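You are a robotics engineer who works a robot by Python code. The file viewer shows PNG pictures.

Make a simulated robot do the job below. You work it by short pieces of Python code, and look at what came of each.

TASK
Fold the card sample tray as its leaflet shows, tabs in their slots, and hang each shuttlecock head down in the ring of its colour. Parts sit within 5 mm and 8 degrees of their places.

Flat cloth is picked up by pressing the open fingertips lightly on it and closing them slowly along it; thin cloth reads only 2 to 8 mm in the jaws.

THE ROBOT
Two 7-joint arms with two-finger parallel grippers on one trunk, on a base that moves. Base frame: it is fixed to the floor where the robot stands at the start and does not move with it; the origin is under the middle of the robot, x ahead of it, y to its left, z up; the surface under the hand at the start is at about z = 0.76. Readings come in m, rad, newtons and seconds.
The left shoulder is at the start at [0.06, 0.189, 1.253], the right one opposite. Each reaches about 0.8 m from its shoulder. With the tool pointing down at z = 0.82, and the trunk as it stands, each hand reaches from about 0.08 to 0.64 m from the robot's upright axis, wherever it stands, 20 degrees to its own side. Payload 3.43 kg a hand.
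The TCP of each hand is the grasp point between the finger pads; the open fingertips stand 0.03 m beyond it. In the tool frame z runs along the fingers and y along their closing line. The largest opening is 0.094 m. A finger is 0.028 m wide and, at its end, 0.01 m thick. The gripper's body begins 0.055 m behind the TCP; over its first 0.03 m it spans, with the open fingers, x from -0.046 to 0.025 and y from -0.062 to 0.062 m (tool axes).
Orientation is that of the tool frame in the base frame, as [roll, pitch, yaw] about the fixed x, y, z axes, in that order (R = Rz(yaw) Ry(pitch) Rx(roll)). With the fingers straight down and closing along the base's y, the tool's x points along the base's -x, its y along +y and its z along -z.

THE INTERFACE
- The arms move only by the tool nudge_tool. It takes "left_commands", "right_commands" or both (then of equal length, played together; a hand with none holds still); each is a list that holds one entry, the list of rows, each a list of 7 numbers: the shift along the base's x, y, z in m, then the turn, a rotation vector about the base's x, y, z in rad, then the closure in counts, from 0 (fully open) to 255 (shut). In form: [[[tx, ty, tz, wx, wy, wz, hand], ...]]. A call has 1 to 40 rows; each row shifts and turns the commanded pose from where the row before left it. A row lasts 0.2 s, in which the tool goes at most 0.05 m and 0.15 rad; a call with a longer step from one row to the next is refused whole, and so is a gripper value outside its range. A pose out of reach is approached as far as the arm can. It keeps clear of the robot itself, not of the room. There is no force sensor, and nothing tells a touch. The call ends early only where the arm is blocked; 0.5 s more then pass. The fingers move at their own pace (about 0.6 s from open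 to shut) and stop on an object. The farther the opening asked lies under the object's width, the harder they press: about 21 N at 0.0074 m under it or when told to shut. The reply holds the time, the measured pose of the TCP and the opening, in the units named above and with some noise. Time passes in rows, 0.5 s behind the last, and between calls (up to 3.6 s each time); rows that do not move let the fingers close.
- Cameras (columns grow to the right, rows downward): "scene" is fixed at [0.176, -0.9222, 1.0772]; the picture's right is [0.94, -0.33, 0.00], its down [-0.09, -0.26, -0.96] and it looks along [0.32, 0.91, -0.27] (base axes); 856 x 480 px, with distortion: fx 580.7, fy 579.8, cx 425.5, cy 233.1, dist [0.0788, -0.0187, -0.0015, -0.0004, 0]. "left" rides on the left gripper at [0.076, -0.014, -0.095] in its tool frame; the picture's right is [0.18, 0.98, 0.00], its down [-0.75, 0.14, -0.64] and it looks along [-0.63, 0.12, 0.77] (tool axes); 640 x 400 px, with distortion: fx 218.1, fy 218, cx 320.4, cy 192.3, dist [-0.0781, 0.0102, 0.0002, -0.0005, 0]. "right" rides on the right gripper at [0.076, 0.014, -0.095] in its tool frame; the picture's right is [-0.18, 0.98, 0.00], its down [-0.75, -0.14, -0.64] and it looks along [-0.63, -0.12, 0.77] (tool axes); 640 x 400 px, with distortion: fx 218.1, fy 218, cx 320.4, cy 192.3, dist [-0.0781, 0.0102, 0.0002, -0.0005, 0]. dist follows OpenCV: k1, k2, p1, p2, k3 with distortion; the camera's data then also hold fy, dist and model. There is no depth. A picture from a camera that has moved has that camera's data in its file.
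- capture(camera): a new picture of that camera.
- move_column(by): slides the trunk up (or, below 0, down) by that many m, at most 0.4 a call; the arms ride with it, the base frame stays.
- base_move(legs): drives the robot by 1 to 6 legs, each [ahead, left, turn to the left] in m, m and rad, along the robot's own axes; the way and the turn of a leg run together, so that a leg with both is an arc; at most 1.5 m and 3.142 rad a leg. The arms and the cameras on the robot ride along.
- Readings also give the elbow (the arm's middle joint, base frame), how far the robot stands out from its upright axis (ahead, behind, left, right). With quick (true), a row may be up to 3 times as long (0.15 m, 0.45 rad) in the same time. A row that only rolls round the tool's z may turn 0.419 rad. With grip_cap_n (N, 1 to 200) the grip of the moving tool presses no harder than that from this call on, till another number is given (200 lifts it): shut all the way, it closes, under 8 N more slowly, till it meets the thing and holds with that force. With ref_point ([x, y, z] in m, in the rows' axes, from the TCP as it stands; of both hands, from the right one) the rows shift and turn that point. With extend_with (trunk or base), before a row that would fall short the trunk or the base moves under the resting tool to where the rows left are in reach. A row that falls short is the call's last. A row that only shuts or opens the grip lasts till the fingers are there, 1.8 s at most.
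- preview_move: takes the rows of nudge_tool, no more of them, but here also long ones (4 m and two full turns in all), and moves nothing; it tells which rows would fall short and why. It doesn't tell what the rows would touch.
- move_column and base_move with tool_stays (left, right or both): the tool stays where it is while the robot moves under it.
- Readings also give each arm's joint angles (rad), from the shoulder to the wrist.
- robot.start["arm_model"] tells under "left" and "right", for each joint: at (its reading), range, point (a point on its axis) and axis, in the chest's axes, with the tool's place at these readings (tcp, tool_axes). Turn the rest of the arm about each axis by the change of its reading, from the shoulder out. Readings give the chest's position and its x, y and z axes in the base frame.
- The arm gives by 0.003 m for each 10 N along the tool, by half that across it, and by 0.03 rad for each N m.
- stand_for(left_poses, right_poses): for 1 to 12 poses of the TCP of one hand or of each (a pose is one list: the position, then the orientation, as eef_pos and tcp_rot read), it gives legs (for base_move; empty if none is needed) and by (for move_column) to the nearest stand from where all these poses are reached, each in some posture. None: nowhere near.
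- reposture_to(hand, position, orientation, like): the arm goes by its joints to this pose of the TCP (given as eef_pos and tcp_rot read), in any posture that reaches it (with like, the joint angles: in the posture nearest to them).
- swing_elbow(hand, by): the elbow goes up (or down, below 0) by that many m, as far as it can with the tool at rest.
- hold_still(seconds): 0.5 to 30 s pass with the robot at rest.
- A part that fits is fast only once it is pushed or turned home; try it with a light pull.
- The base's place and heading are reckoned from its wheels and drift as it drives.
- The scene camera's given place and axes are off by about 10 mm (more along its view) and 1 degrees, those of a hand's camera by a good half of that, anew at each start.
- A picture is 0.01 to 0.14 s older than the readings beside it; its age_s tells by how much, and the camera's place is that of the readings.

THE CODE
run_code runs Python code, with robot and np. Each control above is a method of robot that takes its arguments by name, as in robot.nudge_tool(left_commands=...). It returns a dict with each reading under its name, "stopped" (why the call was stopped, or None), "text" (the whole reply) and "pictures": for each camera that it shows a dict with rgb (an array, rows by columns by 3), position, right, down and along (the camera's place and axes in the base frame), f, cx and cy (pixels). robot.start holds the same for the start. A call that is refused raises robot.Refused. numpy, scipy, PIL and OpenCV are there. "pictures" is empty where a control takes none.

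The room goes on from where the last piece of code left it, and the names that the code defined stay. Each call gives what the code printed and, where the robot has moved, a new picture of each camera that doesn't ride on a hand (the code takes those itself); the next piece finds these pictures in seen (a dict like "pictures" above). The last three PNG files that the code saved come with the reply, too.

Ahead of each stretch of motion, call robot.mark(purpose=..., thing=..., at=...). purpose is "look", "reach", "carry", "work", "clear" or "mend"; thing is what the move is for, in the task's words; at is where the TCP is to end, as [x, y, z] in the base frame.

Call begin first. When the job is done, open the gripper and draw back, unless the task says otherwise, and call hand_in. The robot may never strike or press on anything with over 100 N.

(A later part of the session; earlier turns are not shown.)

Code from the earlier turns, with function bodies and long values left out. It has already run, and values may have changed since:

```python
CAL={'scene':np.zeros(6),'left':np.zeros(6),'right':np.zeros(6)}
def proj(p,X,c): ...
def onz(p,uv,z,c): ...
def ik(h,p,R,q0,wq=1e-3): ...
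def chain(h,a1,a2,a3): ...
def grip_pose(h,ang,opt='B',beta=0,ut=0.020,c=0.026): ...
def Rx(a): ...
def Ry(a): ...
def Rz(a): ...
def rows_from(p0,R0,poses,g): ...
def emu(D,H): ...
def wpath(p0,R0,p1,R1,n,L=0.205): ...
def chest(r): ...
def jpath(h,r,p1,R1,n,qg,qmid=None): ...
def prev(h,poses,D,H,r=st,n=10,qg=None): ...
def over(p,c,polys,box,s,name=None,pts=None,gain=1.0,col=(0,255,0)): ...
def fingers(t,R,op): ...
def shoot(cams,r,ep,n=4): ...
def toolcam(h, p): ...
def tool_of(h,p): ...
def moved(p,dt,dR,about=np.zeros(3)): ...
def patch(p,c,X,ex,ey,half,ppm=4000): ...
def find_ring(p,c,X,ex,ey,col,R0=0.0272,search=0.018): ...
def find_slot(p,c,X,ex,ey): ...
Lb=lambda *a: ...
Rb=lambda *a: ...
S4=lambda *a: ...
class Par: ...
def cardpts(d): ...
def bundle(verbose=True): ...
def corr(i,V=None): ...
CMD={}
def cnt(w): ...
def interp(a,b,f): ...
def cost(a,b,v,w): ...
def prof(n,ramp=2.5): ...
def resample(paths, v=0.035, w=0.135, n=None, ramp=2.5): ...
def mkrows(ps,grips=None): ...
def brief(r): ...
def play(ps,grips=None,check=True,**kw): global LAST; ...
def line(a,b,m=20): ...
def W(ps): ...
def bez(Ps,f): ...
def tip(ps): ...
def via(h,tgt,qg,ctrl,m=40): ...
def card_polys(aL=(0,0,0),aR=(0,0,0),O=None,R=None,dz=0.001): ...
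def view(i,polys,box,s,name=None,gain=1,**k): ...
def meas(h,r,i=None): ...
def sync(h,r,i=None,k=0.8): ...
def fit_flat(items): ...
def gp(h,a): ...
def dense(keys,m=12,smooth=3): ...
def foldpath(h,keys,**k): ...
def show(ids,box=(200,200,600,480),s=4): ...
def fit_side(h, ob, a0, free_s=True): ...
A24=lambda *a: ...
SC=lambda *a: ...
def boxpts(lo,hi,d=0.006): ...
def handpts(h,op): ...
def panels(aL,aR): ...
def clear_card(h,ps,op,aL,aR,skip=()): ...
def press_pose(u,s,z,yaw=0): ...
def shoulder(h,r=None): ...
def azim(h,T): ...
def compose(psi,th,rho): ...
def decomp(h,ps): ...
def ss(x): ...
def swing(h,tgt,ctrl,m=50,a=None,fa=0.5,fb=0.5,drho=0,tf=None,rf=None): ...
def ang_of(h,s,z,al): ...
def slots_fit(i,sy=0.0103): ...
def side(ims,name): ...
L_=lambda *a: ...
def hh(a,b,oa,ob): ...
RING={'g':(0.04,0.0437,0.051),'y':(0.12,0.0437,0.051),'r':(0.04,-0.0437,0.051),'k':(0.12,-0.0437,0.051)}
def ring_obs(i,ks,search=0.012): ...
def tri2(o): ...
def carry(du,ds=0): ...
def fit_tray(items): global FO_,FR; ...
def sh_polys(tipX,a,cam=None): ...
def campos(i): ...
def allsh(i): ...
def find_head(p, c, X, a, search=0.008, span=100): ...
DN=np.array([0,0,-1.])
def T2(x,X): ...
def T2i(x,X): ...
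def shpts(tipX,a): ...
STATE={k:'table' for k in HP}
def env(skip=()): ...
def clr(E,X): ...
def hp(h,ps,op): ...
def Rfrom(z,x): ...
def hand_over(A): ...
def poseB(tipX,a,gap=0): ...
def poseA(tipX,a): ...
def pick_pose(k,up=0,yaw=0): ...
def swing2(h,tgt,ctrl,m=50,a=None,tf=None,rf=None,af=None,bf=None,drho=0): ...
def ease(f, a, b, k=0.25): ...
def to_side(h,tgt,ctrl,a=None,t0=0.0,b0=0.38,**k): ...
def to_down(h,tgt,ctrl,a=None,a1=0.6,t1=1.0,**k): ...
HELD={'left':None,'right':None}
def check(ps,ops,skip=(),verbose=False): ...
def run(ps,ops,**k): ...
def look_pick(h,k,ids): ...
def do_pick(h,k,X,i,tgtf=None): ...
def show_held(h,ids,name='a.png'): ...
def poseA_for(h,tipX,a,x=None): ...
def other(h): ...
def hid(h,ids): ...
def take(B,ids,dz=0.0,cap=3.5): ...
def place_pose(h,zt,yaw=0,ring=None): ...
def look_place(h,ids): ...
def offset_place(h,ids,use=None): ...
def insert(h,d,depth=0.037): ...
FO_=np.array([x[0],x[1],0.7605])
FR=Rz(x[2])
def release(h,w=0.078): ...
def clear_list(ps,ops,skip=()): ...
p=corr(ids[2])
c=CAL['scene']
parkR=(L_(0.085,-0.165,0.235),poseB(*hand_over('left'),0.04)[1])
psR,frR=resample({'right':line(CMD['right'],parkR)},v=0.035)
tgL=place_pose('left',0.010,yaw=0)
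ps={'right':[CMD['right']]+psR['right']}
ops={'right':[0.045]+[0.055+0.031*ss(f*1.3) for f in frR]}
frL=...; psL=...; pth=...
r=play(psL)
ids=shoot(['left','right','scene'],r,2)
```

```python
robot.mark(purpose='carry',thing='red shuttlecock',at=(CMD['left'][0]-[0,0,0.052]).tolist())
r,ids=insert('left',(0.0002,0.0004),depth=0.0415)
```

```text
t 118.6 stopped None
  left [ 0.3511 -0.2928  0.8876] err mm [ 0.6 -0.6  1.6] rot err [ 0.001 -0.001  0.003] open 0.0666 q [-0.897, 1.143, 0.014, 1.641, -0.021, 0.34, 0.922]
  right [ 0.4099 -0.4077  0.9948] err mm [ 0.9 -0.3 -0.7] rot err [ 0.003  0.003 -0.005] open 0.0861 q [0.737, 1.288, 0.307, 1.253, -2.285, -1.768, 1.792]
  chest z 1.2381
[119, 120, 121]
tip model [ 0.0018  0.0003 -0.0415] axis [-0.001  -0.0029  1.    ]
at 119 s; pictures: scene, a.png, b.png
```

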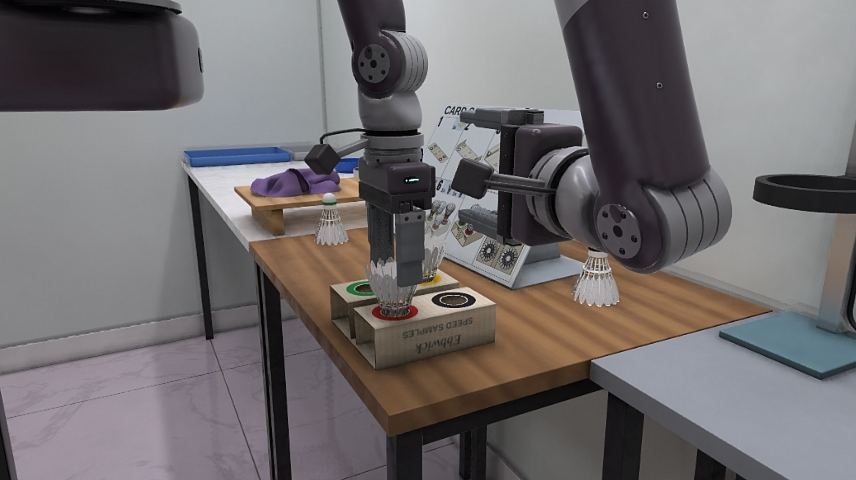

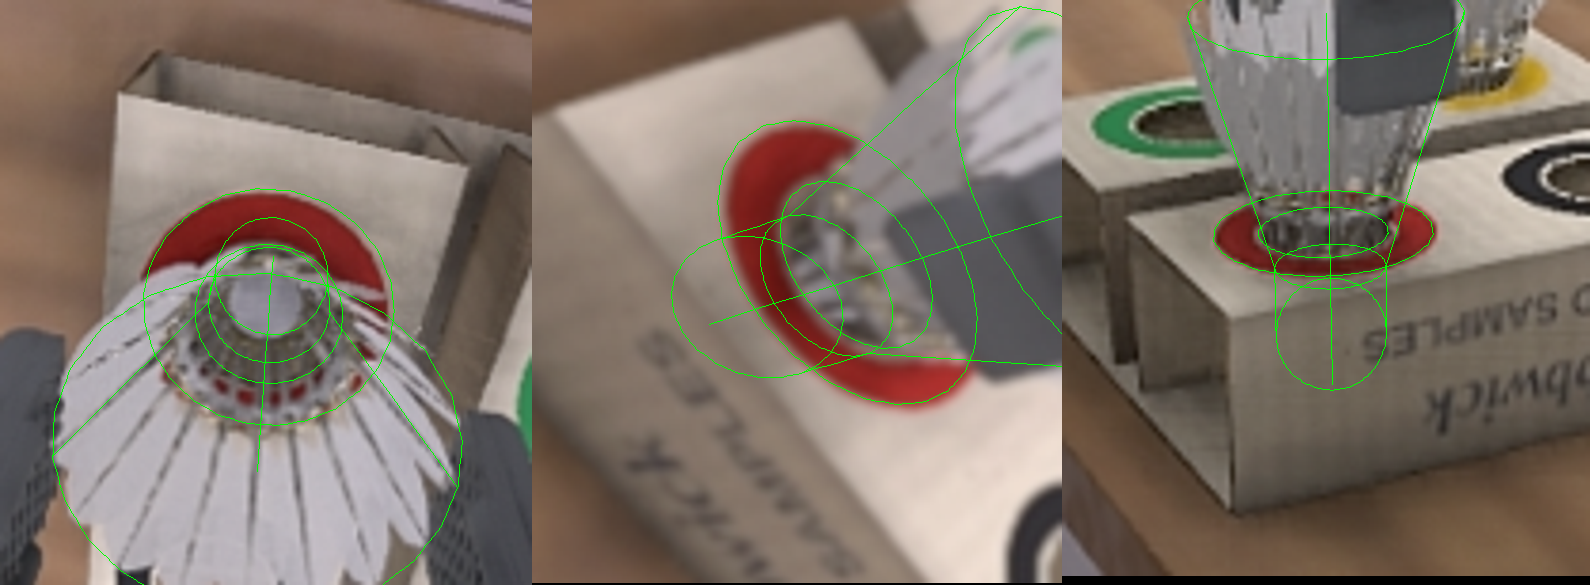

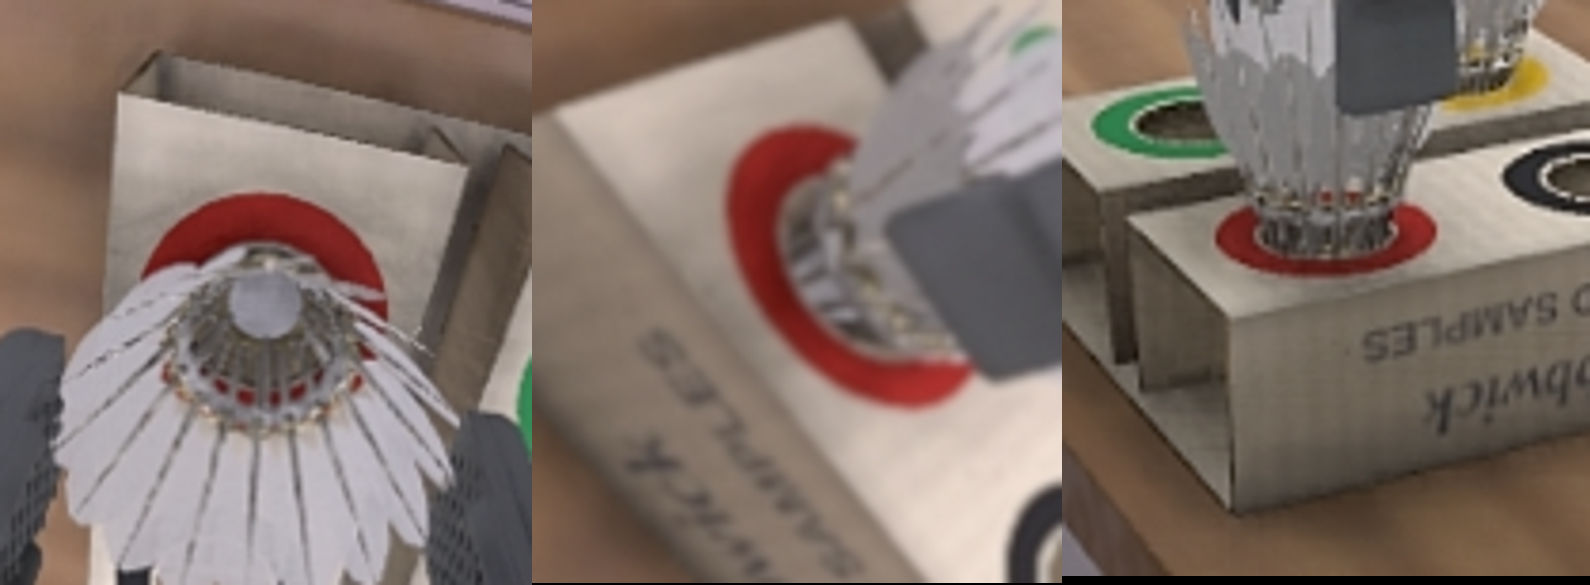

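```python
r,ids=release('left',0.079)
HELD['left']=None; STATE['r']='ring'
h='left'; g=pick_pose('g',up=0.042); a=CMD[h]
P=[a[0],a[0]+[0,0,0.045],a[0]+[0,0,0.06],a[0]+[0,0,0.06]+0.12*(g[0]-a[0]),g[0]+[0,0,0.04]-0.2*(g[0]-a[0]),g[0]+[0,0,0.02],g[0]]
F=np.linspace(0,1,100)
waitR=poseB(*hand_over('left'),0.04)
pthL=[(bez(P,f),interp(a,g,f)[1]) for f in F]
pthR=[interp(CMD['right'],waitR,ss((f-0.4)/0.55)) for f in F]
ps,fr=resample({'left':pthL,'right':pthR},v=0.04,ramp=3.5)
ops={'left':[0.079 if f<0.4 else 0.055 for f in fr],'right':[0.086]*len(fr)}
check(ps,ops,verbose=True); clear_list(ps,ops)
```

```text
t 119.1 stopped None
  left [ 0.3518 -0.2924  0.8872] err mm [ 1.3 -0.2  1.2] rot err [0.002 0.001 0.002] open 0.0787 q [-0.895, 1.143, 0.012, 1.639, -0.019, 0.342, 0.918]
  right [ 0.41   -0.4077  0.9948] err mm [ 1.  -0.3 -0.7] rot err [ 0.003  0.003 -0.005] open 0.0861 q [0.737, 1.288, 0.307, 1.253, -2.285, -1.768, 1.792]
  chest z 1.2381
[122, 123, 124]
tip model [ 0.0028 -0.0003 -0.0402] axis [-0.0008 -0.0033  1.    ]
0 [array([ 0.042, -0.043,  0.106]), array([ 0.085, -0.135,  0.235])] 0.039
1 [array([ 0.042, -0.039,  0.126]), array([ 0.085, -0.135,  0.235])] 0.043
2 [array([ 0.047, -0.011,  0.142]), array([ 0.085, -0.135,  0.235])] 0.069
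3 [array([0.053, 0.027, 0.147]), array([ 0.085, -0.135,  0.235])] 0.106
4 [array([0.06 , 0.065, 0.148]), array([ 0.085, -0.134,  0.235])] 0.15
5 [array([0.066, 0.103, 0.149]), array([ 0.085, -0.128,  0.235])] 0.182
6 [array([0.073, 0.141, 0.148]), array([ 0.085, -0.118,  0.235])] 0.211
7 [array([0.079, 0.18 , 0.147]), array([ 0.085, -0.106,  0.235])] 0.237
8 [array([0.085, 0.218, 0.146]), array([ 0.085, -0.092,  0.235])] 0.261
9 [array([0.092, 0.256, 0.143]), array([ 0.085, -0.077,  0.235])] 0.284
10 [array([0.098, 0.295, 0.141]), array([ 0.085, -0.061,  0.235])] 0.307
11 [array([0.105, 0.333, 0.138]), array([ 0.085, -0.045,  0.235])] 0.329
12 [array([0.111, 0.371, 0.134]), array([ 0.085, -0.028,  0.235])] 0.35
13 [array([0.117, 0.409, 0.129]), array([ 0.085, -0.011,  0.235])] 0.371
14 [array([0.123, 0.44 , 0.123]), array([0.085, 0.003, 0.235])] 0.388
15 [array([0.126, 0.46 , 0.117]), array([0.085, 0.01 , 0.235])] 0.401
16 [array([0.127, 0.467, 0.109]), array([0.085, 0.01 , 0.235])] 0.407
17 rows {'left': (0.006, 'r', 0), 'right': (0.068, 'r', 11), 'hands': (0.039, 0)}
every row is in reach
left {('hand', 'tray'): (0.05, 0), ('hand', 'riser'): (0.074, 16), ('hand', 'r'): (0.006, 0), ('hand', 'y'): (0.04, 2), ('hand', 'g'): (0.024, 16)}
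right {('hand', 'r'): (0.068, 11), ('hand', 'y'): (0.074, 15)}
at 119 s; pictures: scene, a.png, b.png
```

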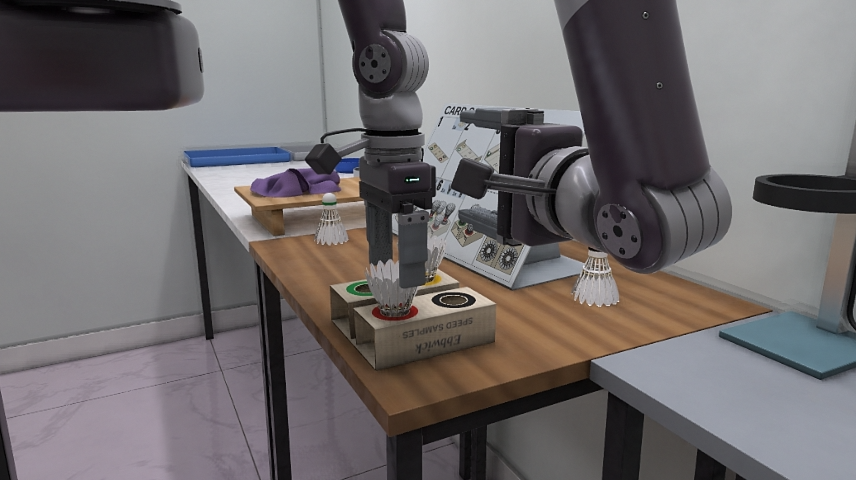

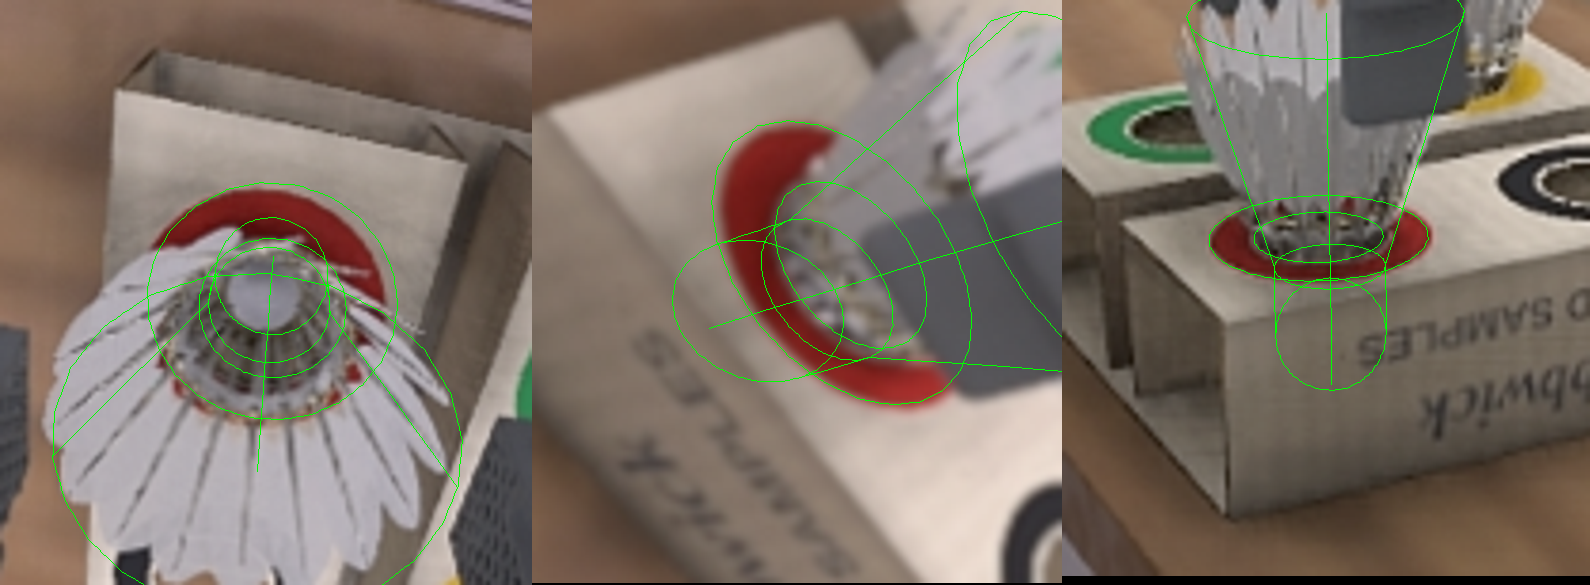

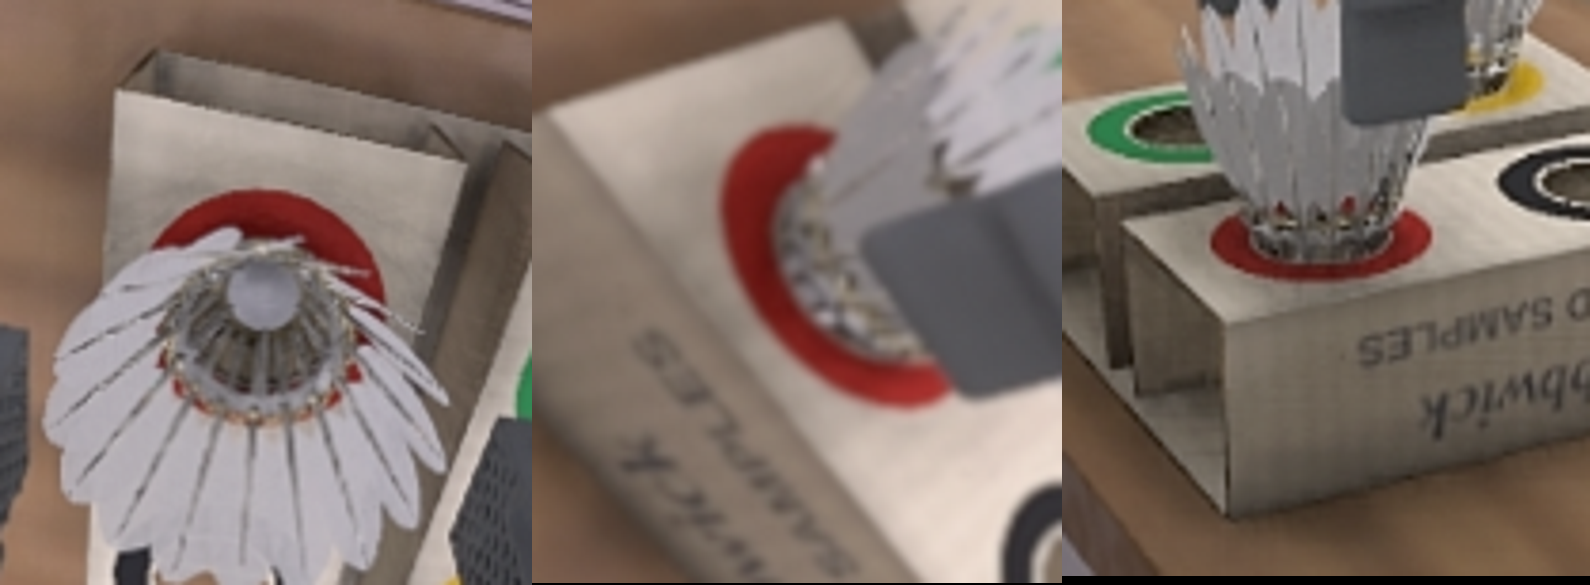

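```python
robot.mark(purpose='reach',thing='green shuttlecock',at=g[0].tolist())
r=run(ps,ops)
ids=shoot(['left','right','scene'],r,2); print(ids)
X=look_pick('left','g',ids)
u0=proj(corr(ids[2]),L_(0.08,0,0.06),CAL['scene'])[0].astype(int)
pl=[]
for k in 'yr': pl+=sh_polys(FO_+FR@RING[k]-[0,0,0.045],-DN,campos(ids[2]))
bx=(u0[0]-100,u0[1]-75,u0[0]+100,u0[1]+85)
side([view(ids[2],pl,bx,4.2,gain=1.2),view(ids[2],[],bx,4.2,gain=1.2)],'b.png')
```

```text
t 123.6 stopped None
  left [0.3699 0.2248 0.8992] err mm [-1.2  0.3 -0.8] rot err [-0.001  0.003  0.003] open 0.0547 q [0.463, 1.007, 0.122, 1.768, 0.002, 0.243, -0.461]
  right [ 0.3897 -0.2627  0.9954] err mm [-1.   0.9 -0.1] rot err [ 0.002  0.002 -0.005] open 0.0861 q [0.421, 1.133, 0.475, 1.517, -1.99, -1.581, 1.588]
  chest z 1.2386
[125, 126, 127]
head by hand cam [ 0.0007 -0.0007  0.    ] 33  scene [-0.0001 -0.     -0.0003] 37  tool [-0.0005 -0.0006 -0.0012]
at 124 s; pictures: scene, a.png, b.png
```

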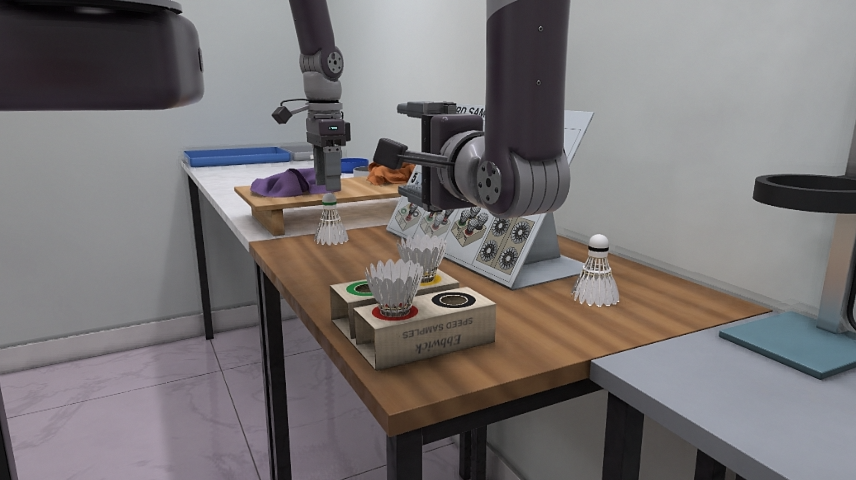

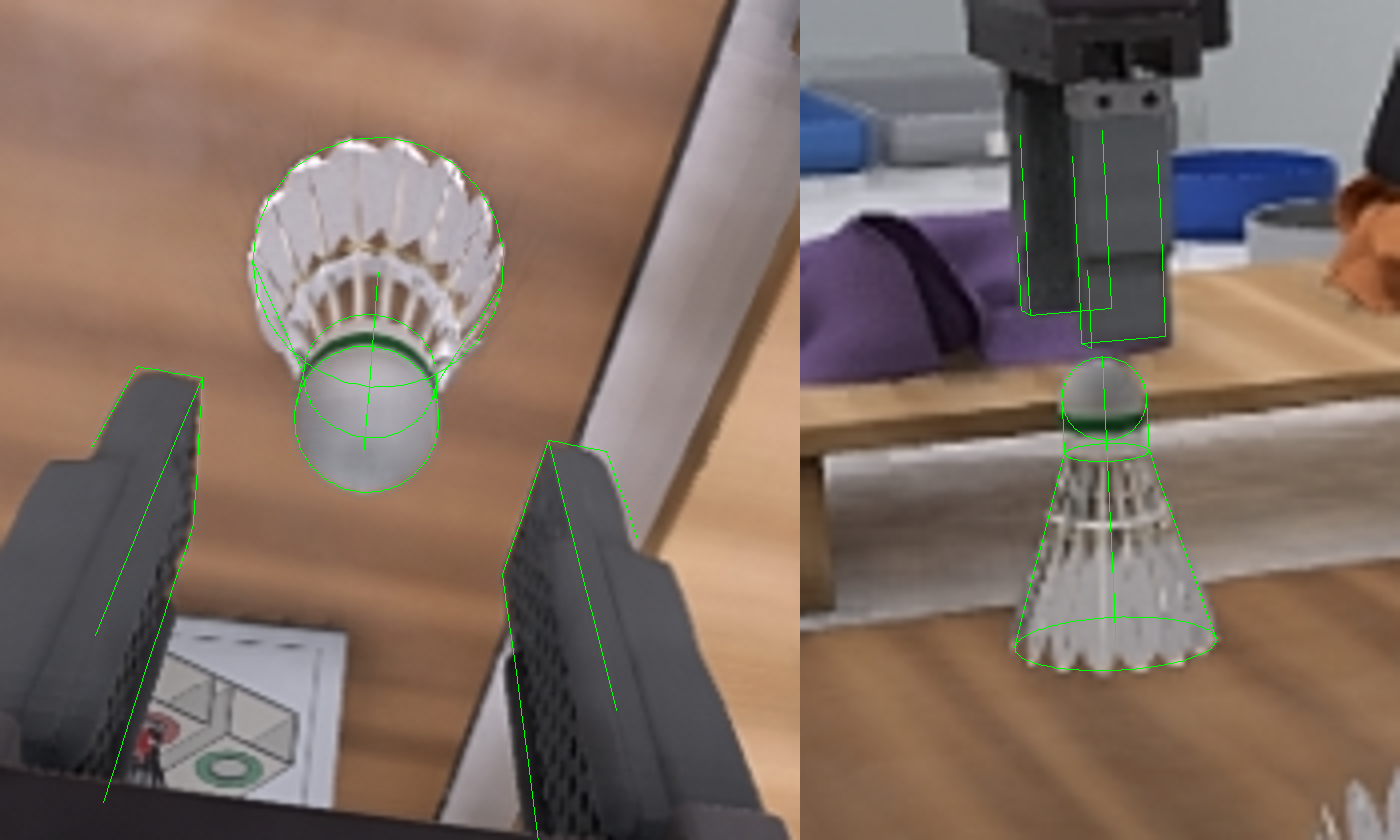

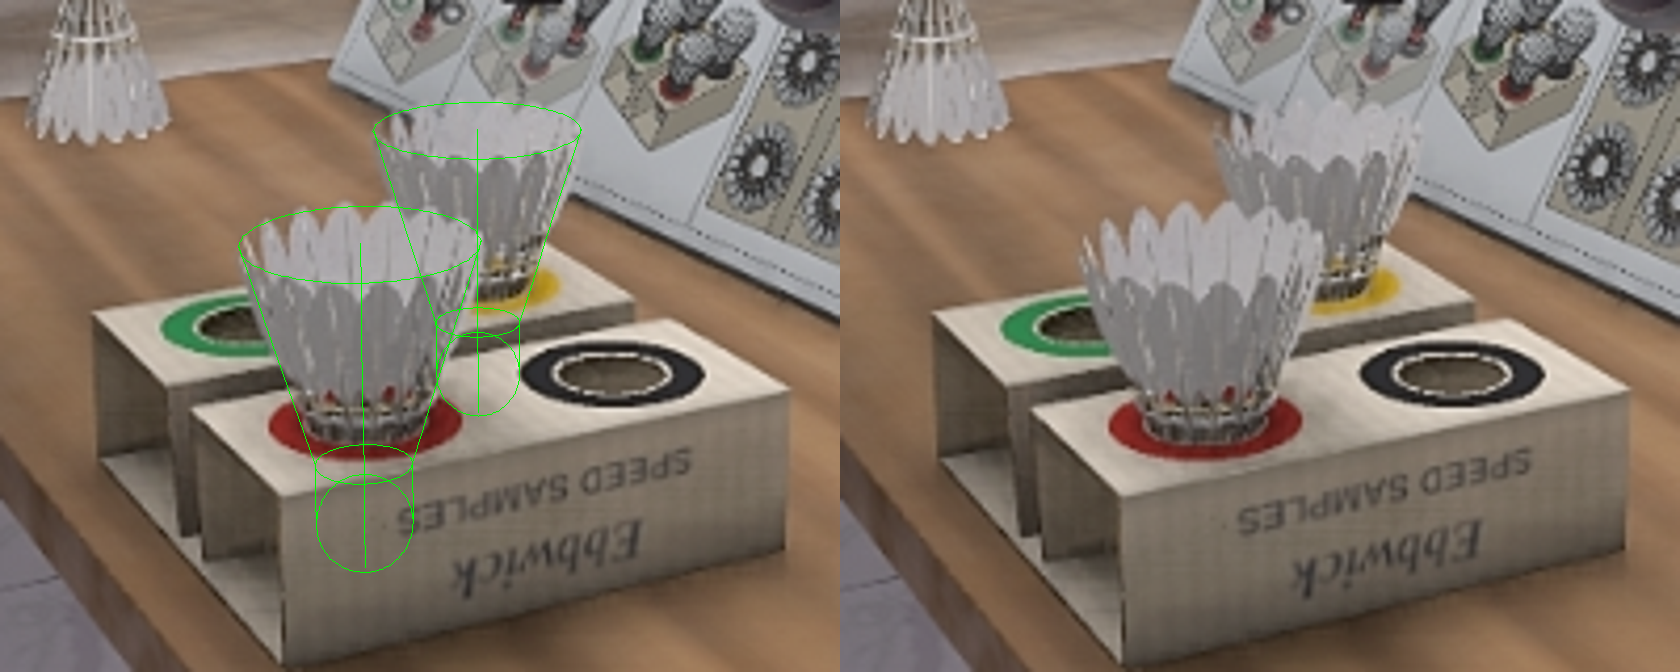

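```python
robot.mark(purpose='reach',thing='green shuttlecock',at=pick_pose('g')[0].tolist())
r,ids=do_pick('left','g',X,ids[0])
A='left';B='right'
tl=HELD[A][1].copy(); tl[0]*=0.4; tl[2]*=0.5; HELD[A]=('g',tl,np.array([0,0,1.]))
tg=poseA_for(A,*hand_over(A)); print(FR.T@(tg[0]-FO_),decomp(A,tg),decomp(A,CMD[A]))
pth=to_side(A,tg,[L_(0.122,0.462,0.20),L_(0.085,0.28,0.235)],t0=0.06,b0=0.35)
ps,fr=resample({A:pth},v=0.032,w=0.14)
ops={A:[0.028]*len(fr)}
check(ps,ops,verbose=True); clear_list(ps,ops)
```

```text
t 126.1 stopped None
  left [0.3713 0.222  0.8573] err mm [-1.  -2.4 -0.7] rot err [-0.     0.005  0.001] open 0.0278 q [0.456, 1.122, 0.143, 1.677, -0.005, 0.204, -0.445]
  right [ 0.3897 -0.2628  0.9954] err mm [-1.   0.8 -0.1] rot err [ 0.002  0.002 -0.005] open 0.0861 q [0.421, 1.133, 0.475, 1.517, -1.99, -1.581, 1.588]
  chest z 1.2386
[128, 129, 130]
tip in tool [ 0.0007  0.0015 -0.0008]
[0.0853 0.1336 0.235 ] (np.float64(-82.7724713688218), np.float64(90.0), np.float64(-90.0)) (np.float64(32.96932187757487), np.float64(0.0), np.float64(25.741793246396664))
0 [array([0.128, 0.466, 0.077])] 0.406
1 [array([0.126, 0.462, 0.099])] 0.4
2 [array([0.124, 0.454, 0.119])] 0.382
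3 [array([0.121, 0.443, 0.137])] 0.362
4 [array([0.118, 0.43 , 0.153])] 0.34
5 [array([0.115, 0.414, 0.167])] 0.319
6 [array([0.112, 0.396, 0.179])] 0.301
7 [array([0.109, 0.377, 0.189])] 0.294
8 [array([0.106, 0.36 , 0.197])] 0.293
9 [array([0.104, 0.346, 0.202])] 0.287
10 [array([0.102, 0.332, 0.207])] 0.284
11 [array([0.1  , 0.318, 0.211])] 0.267
12 [array([0.098, 0.304, 0.215])] 0.245
13 [array([0.096, 0.289, 0.218])] 0.225
14 [array([0.095, 0.274, 0.221])] 0.205
15 [array([0.093, 0.26 , 0.224])] 0.185
16 [array([0.092, 0.246, 0.226])] 0.168
17 [array([0.091, 0.231, 0.228])] 0.151
18 [array([0.09 , 0.217, 0.229])] 0.136
19 [array([0.089, 0.203, 0.231])] 0.122
20 [array([0.088, 0.189, 0.232])] 0.108
21 [array([0.087, 0.174, 0.233])] 0.095
22 [array([0.086, 0.157, 0.234])] 0.078
23 [array([0.086, 0.135, 0.235])] 0.057
24 [array([0.085, 0.113, 0.235])] 0.037
25 [array([0.085, 0.104, 0.235])] 0.028
26 rows {'left load': (0.01, 'table', 0), 'left': (0.078, 'table', 0), 'right': (0.068, 'r', 0), 'hands': (0.028, 25)}
every row is in reach
left {}
at 126 s; pictures: scene, a.png
```

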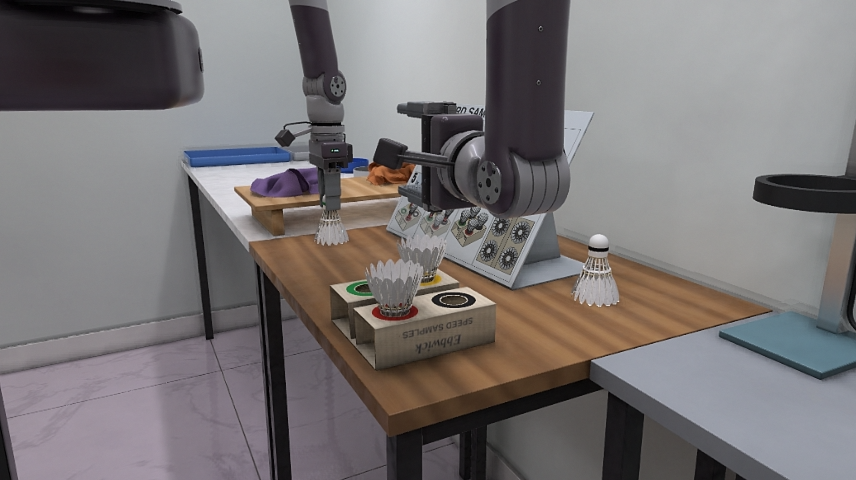

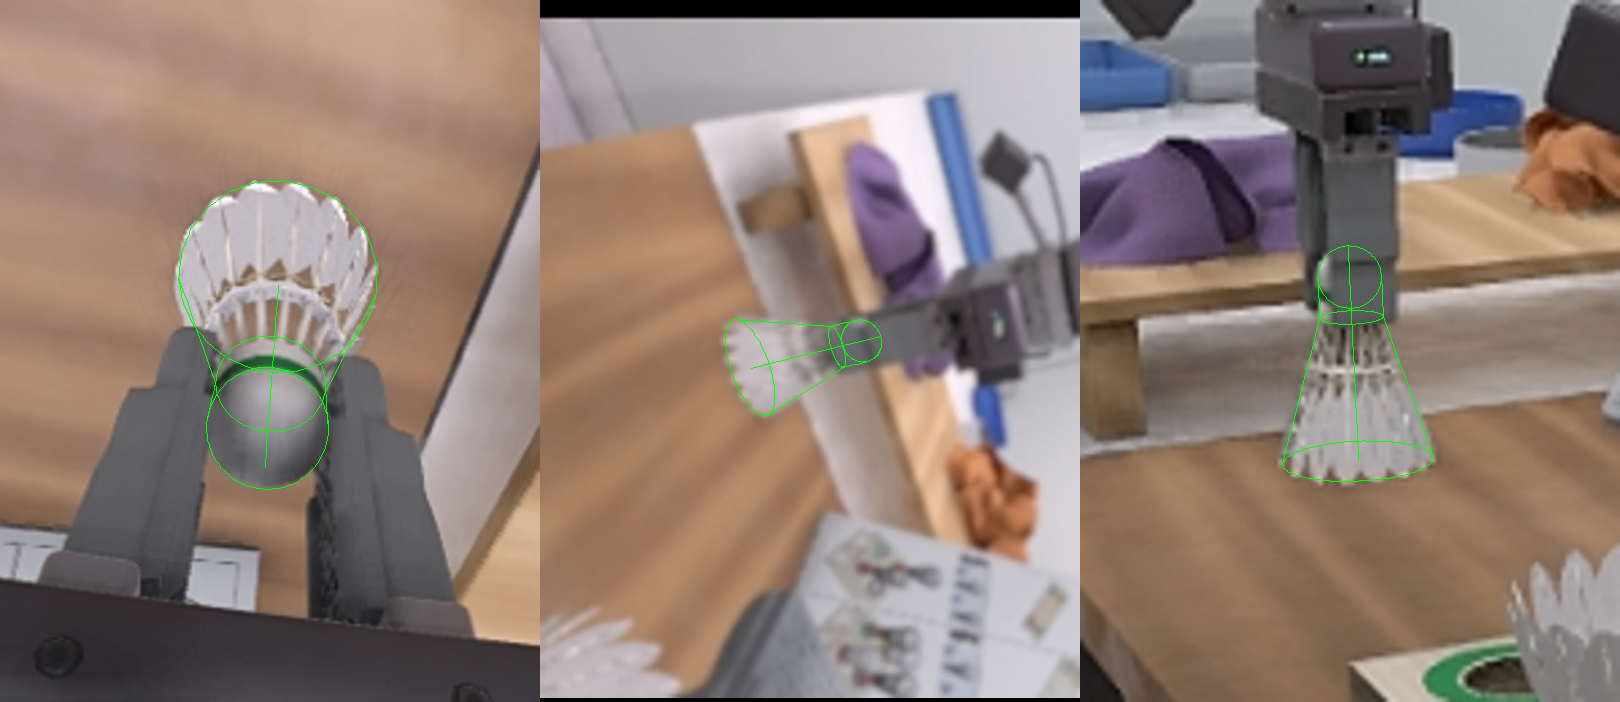

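```python
robot.mark(purpose='carry',thing='green shuttlecock',at=tg[0].tolist())
r=play(ps)
ids=shoot(['left','right','scene'],r,2); print(ids)
show_held(A,ids)
```

```text
t 131.9 stopped None
  left [ 0.372  -0.112   0.9962] err mm [ 0.3 -0.8  0.7] rot err [-0.002 -0.    -0.003] open 0.0278 q [0.145, 1.189, 0.319, 1.738, -1.714, -1.557, 1.466]
  right [ 0.3897 -0.263   0.9956] err mm [-1.   0.6  0.1] rot err [ 0.004  0.005 -0.004] open 0.0861 q [0.421, 1.133, 0.45, 1.543, -1.99, -1.58, 1.585]
  chest z 1.2354
[131, 132, 133]
at 132 s; pictures: scene, a.png
```

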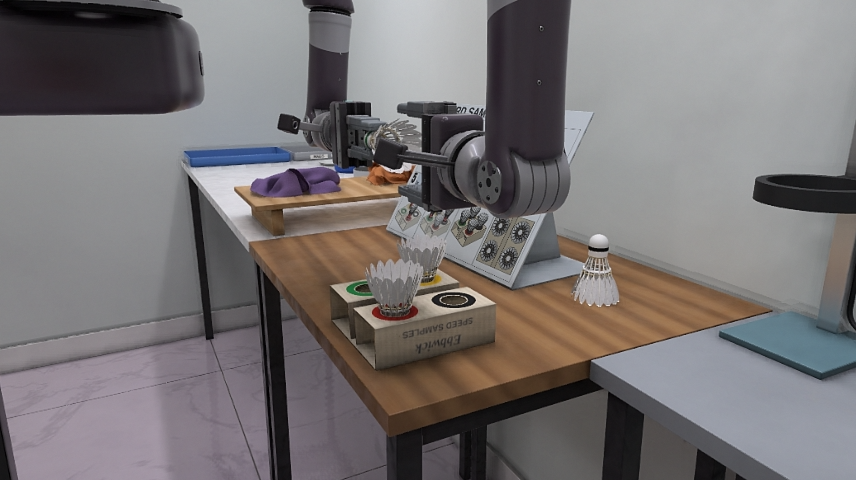

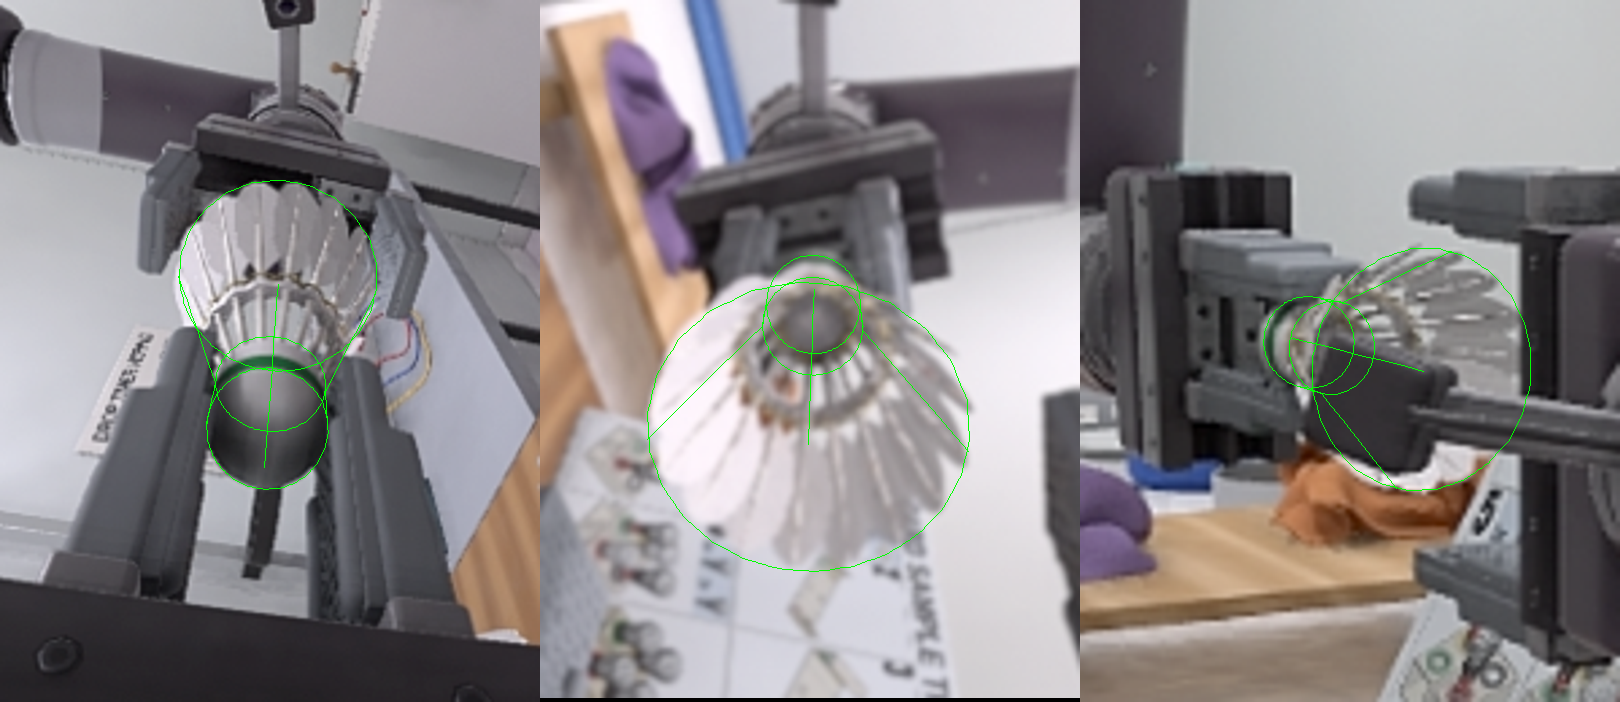

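```python
r,ids=take('right',ids)
```

```text
move [0.0008 0.0379 0.0005]
t 134.7 stopped None
  left [ 0.3721 -0.1116  0.9963] err mm [ 0.4 -0.4  0.8] rot err [-0.     0.003 -0.001] open 0.0278 q [0.145, 1.189, 0.319, 1.738, -1.712, -1.559, 1.466]
  right [ 0.3894 -0.2249  0.9971] err mm [2.7 1.  1.1] rot err [ 0.002  0.002 -0.002] open 0.0684 q [0.314, 1.108, 0.475, 1.581, -1.887, -1.562, 1.548]
  chest z 1.2354
[134, 135, 136]
in B ('g', array([ 0.0012, -0.0014,  0.1154]), array([-0.0028,  0.0007, -1.    ]))
at 135 s; pictures: scene, a.png
```

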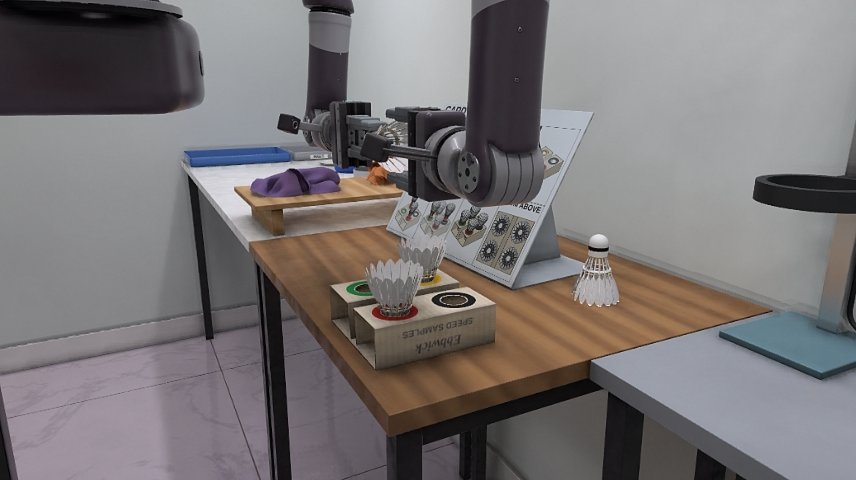

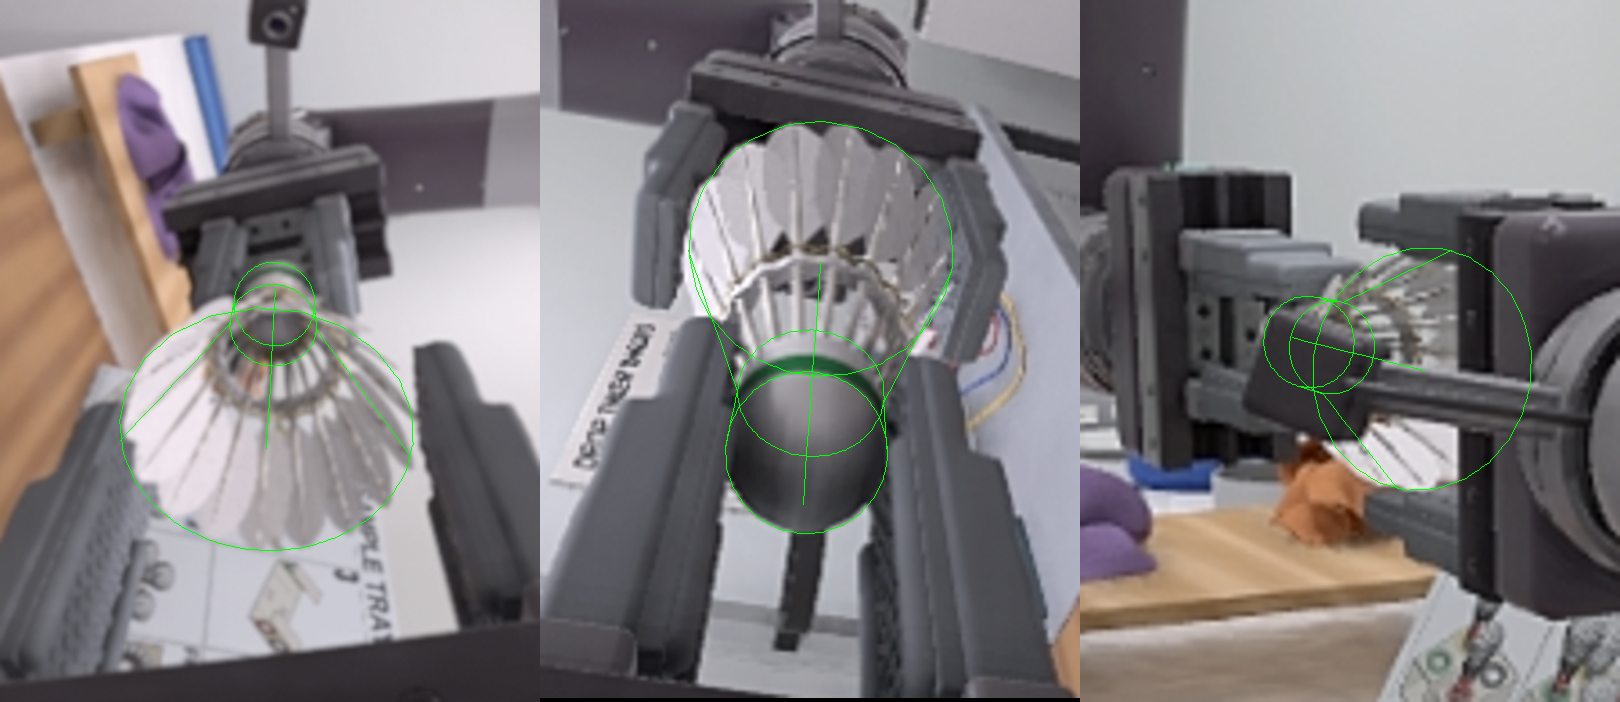

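```python
HELD['right']=('g',np.array([0.0015,-0.0005,0.1150]),np.array([0.002,0.0,-1.])); HELD['left']=None
waitL=poseB(*hand_over('right'),0.04)
psL,frL=resample({'left':line(CMD['left'],waitL)},v=0.028,ramp=1.5)
ps={'left':[CMD['left']]+psL['left']}
n=len(frL); ops={'left':[0.045]+list(np.linspace(0.058,0.086,n))}
print(ops)
if check(ps,ops):
    robot.mark(purpose='clear',thing='green shuttlecock',at=waitL[0].tolist())
    r=run(ps,ops)
    ids=shoot(['left','right','scene'],r,2); print(ids)
    show_held('right',ids)
    tgR=place_pose('right',0.010,yaw=40); print(decomp('right',tgR),decomp('right',CMD['right']))
    pth=to_down('right',tgR,[L_(0.075,0.04,0.235),L_(0.04,0.0437,0.225)],t1=0.88)
    psR,frR=resample({'right':pth},v=0.03,w=0.14); opsR={'right':[0.068]*len(frR)}
    check(psR,opsR,verbose=True); clear_list(psR,opsR)
```

```text
{'left': [0.045, np.float64(0.058), np.float64(0.06733333333333333), np.float64(0.07666666666666666), np.float64(0.086)]}
5 rows {'left': (0.096, 'y', 1), 'right load': (0.094, 'y', 0), 'right': (0.079, 'r', 0), 'hands': (0.009, 0)}
every row is in reach
t 136.3 stopped None
  left [ 0.3624 -0.0552  0.9947] err mm [-1.9  0.  -0.8] rot err [0.006 0.004 0.004] open 0.0856 q [0.319, 1.194, 0.309, 1.71, -1.881, -1.543, 1.503]
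  right [ 0.3894 -0.2245  0.9972] err mm [2.7 1.4 1.2] rot err [ 0.001  0.004 -0.002] open 0.0685 q [0.314, 1.11, 0.475, 1.581, -1.885, -1.564, 1.55]
  chest z 1.2354
[137, 138, 139]
(np.float64(32.920313981325585), np.float64(-0.11103730590950976), np.float64(-14.3071855345415)) (np.float64(97.11935406064029), np.float64(89.9446446185478), np.float64(89.99989548879779))
0 [array([0.085, 0.047, 0.235])] 0.044
1 [array([0.083, 0.046, 0.235])] 0.042
2 [array([0.081, 0.046, 0.235])] 0.042
3 [array([0.079, 0.045, 0.234])] 0.042
4 [array([0.078, 0.045, 0.234])] 0.042
5 [array([0.076, 0.044, 0.233])] 0.043
6 [array([0.074, 0.044, 0.233])] 0.045
7 [array([0.072, 0.044, 0.232])] 0.047
8 [array([0.07 , 0.043, 0.23 ])] 0.05
9 [array([0.068, 0.043, 0.229])] 0.055
10 [array([0.066, 0.043, 0.227])] 0.059
11 [array([0.064, 0.043, 0.226])] 0.065
12 [array([0.062, 0.043, 0.223])] 0.07
13 [array([0.06 , 0.043, 0.221])] 0.076
14 [array([0.057, 0.043, 0.218])] 0.082
15 [array([0.054, 0.043, 0.213])] 0.085
16 [array([0.051, 0.043, 0.207])] 0.084
17 [array([0.048, 0.044, 0.2  ])] 0.084
18 [array([0.046, 0.044, 0.192])] 0.084
19 [array([0.044, 0.044, 0.184])] 0.075
20 [array([0.042, 0.044, 0.174])] 0.067
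21 [array([0.041, 0.045, 0.155])] 0.064
22 [array([0.041, 0.045, 0.146])] 0.063
23 rows {'left': (0.113, 'y', 0), 'right load': (0.01, 'tray', 22), 'right': (0.04, 'y', 22), 'hands': (0.042, 1)}
right hand would fall short: row 12, 13, 14 (row 12: the arm would meet the robot's body; short by 0.002 m and 0.07 rad; another posture of the arm reaches the last pose; with extend_with the robot looks for a place from which the rows are in reach)
right {('load', 'tray'): (0.01, 22), ('hand', 'r'): (0.041, 22), ('load', 'r'): (0.035, 22), ('hand', 'y'): (0.04, 22), ('load', 'y'): (0.014, 18)}
at 136 s; pictures: scene, a.png
```

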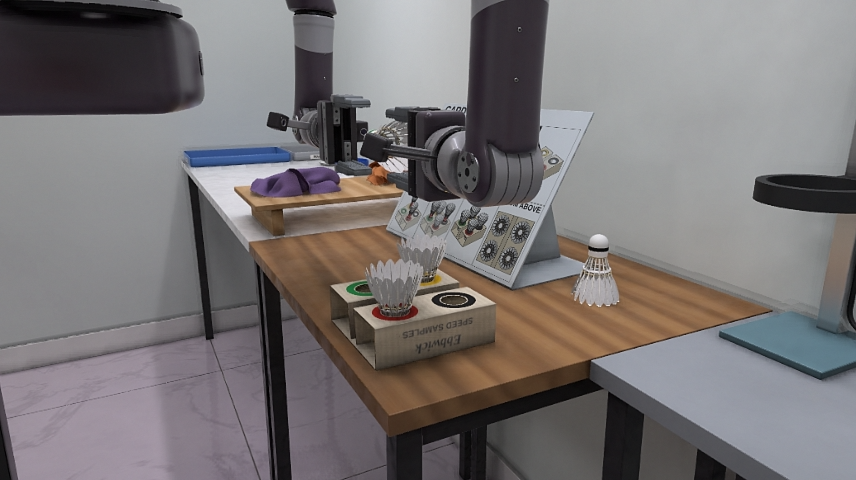

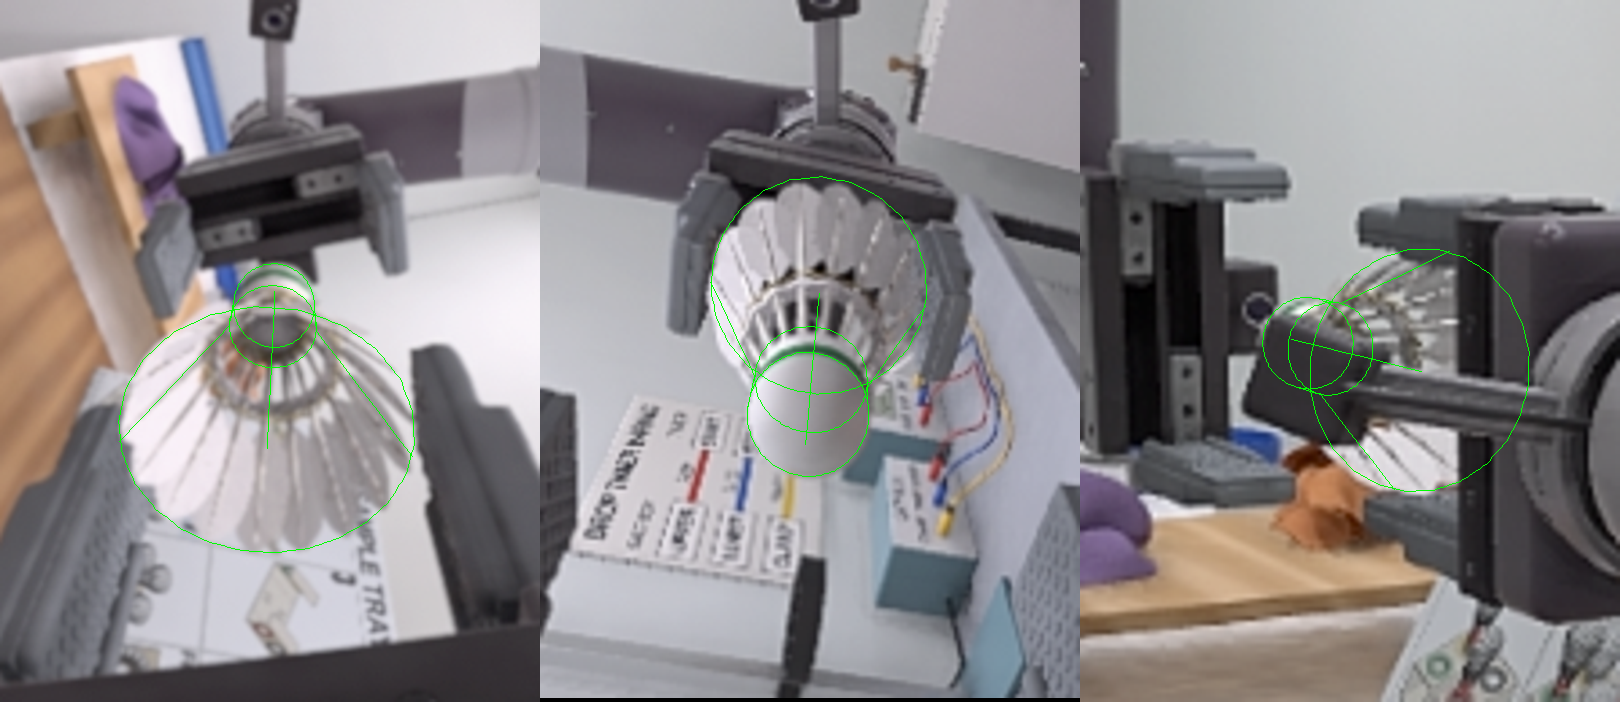

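```python
cands=[]
for c1,c2,c3,t1,a1 in [((0.11,0.04,0.235),(0.085,0.045,0.24),(0.04,0.0437,0.215),0.85,0.55),
                       ((0.12,0.04,0.235),(0.09,0.045,0.24),(0.04,0.0437,0.22),0.82,0.52),
                       ((0.10,0.04,0.235),(0.075,0.045,0.235),(0.04,0.0437,0.22),0.82,0.52),
                       ((0.13,0.045,0.235),(0.08,0.045,0.24),(0.035,0.0437,0.22),0.80,0.5)]:
    pth=to_down('right',tgR,[L_(*c1),L_(*c2),L_(*c3)],t1=t1,a1=a1)
    psR,frR=resample({'right':pth},v=0.03,w=0.14); opsR={'right':[0.068]*len(frR)}
    print(c1,c2,c3,t1); ok=check(psR,opsR); clear_list(psR,opsR); cands.append((psR,opsR,ok))
```

```text
(0.11, 0.04, 0.235) (0.085, 0.045, 0.24) (0.04, 0.0437, 0.215) 0.85
24 rows {'left': (0.113, 'y', 0), 'right load': (0.01, 'tray', 23), 'right': (0.04, 'y', 23), 'hands': (0.042, 2)}
right hand would fall short: row 14, 22 (row 14: the arm would meet the robot's body; short by 0.002 m and 0.07 rad; another posture of the arm reaches the last pose; with extend_with the robot looks for a place from which the rows are in reach)
right {('load', 'tray'): (0.01, 23), ('hand', 'r'): (0.041, 23), ('load', 'r'): (0.035, 23), ('hand', 'y'): (0.04, 23), ('load', 'y'): (0.016, 19)}
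(0.12, 0.04, 0.235) (0.09, 0.045, 0.24) (0.04, 0.0437, 0.22) 0.82
24 rows {'left': (0.113, 'y', 0), 'right load': (0.01, 'tray', 23), 'right': (0.04, 'y', 23), 'hands': (0.043, 1)}
every row is in reach
right {('load', 'tray'): (0.01, 23), ('hand', 'r'): (0.041, 23), ('load', 'r'): (0.035, 23), ('hand', 'y'): (0.04, 23), ('load', 'y'): (0.018, 20)}
(0.1, 0.04, 0.235) (0.075, 0.045, 0.235) (0.04, 0.0437, 0.22) 0.82
24 rows {'left': (0.113, 'y', 0), 'right load': (0.01, 'tray', 23), 'right': (0.04, 'y', 23), 'hands': (0.042, 2)}
right hand would fall short: row 13, 14 (row 13: the arm would meet the robot's body; short by 0.002 m and 0.052 rad; another posture of the arm reaches the last pose; with extend_with the robot looks for a place from which the rows are in reach)
right {('load', 'tray'): (0.01, 23), ('hand', 'r'): (0.041, 23), ('load', 'r'): (0.035, 23), ('hand', 'y'): (0.04, 23), ('load', 'y'): (0.02, 19)}
(0.13, 0.045, 0.235) (0.08, 0.045, 0.24) (0.035, 0.0437, 0.22) 0.8
25 rows {'left': (0.113, 'y', 0), 'right load': (0.01, 'tray', 24), 'right': (0.04, 'y', 24), 'hands': (0.042, 1)}
every row is in reach
right {('load', 'tray'): (0.01, 24), ('hand', 'r'): (0.041, 24), ('load', 'r'): (0.035, 24), ('hand', 'y'): (0.04, 24), ('load', 'y'): (0.021, 20)}
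at 136 s; pictures: scene
```

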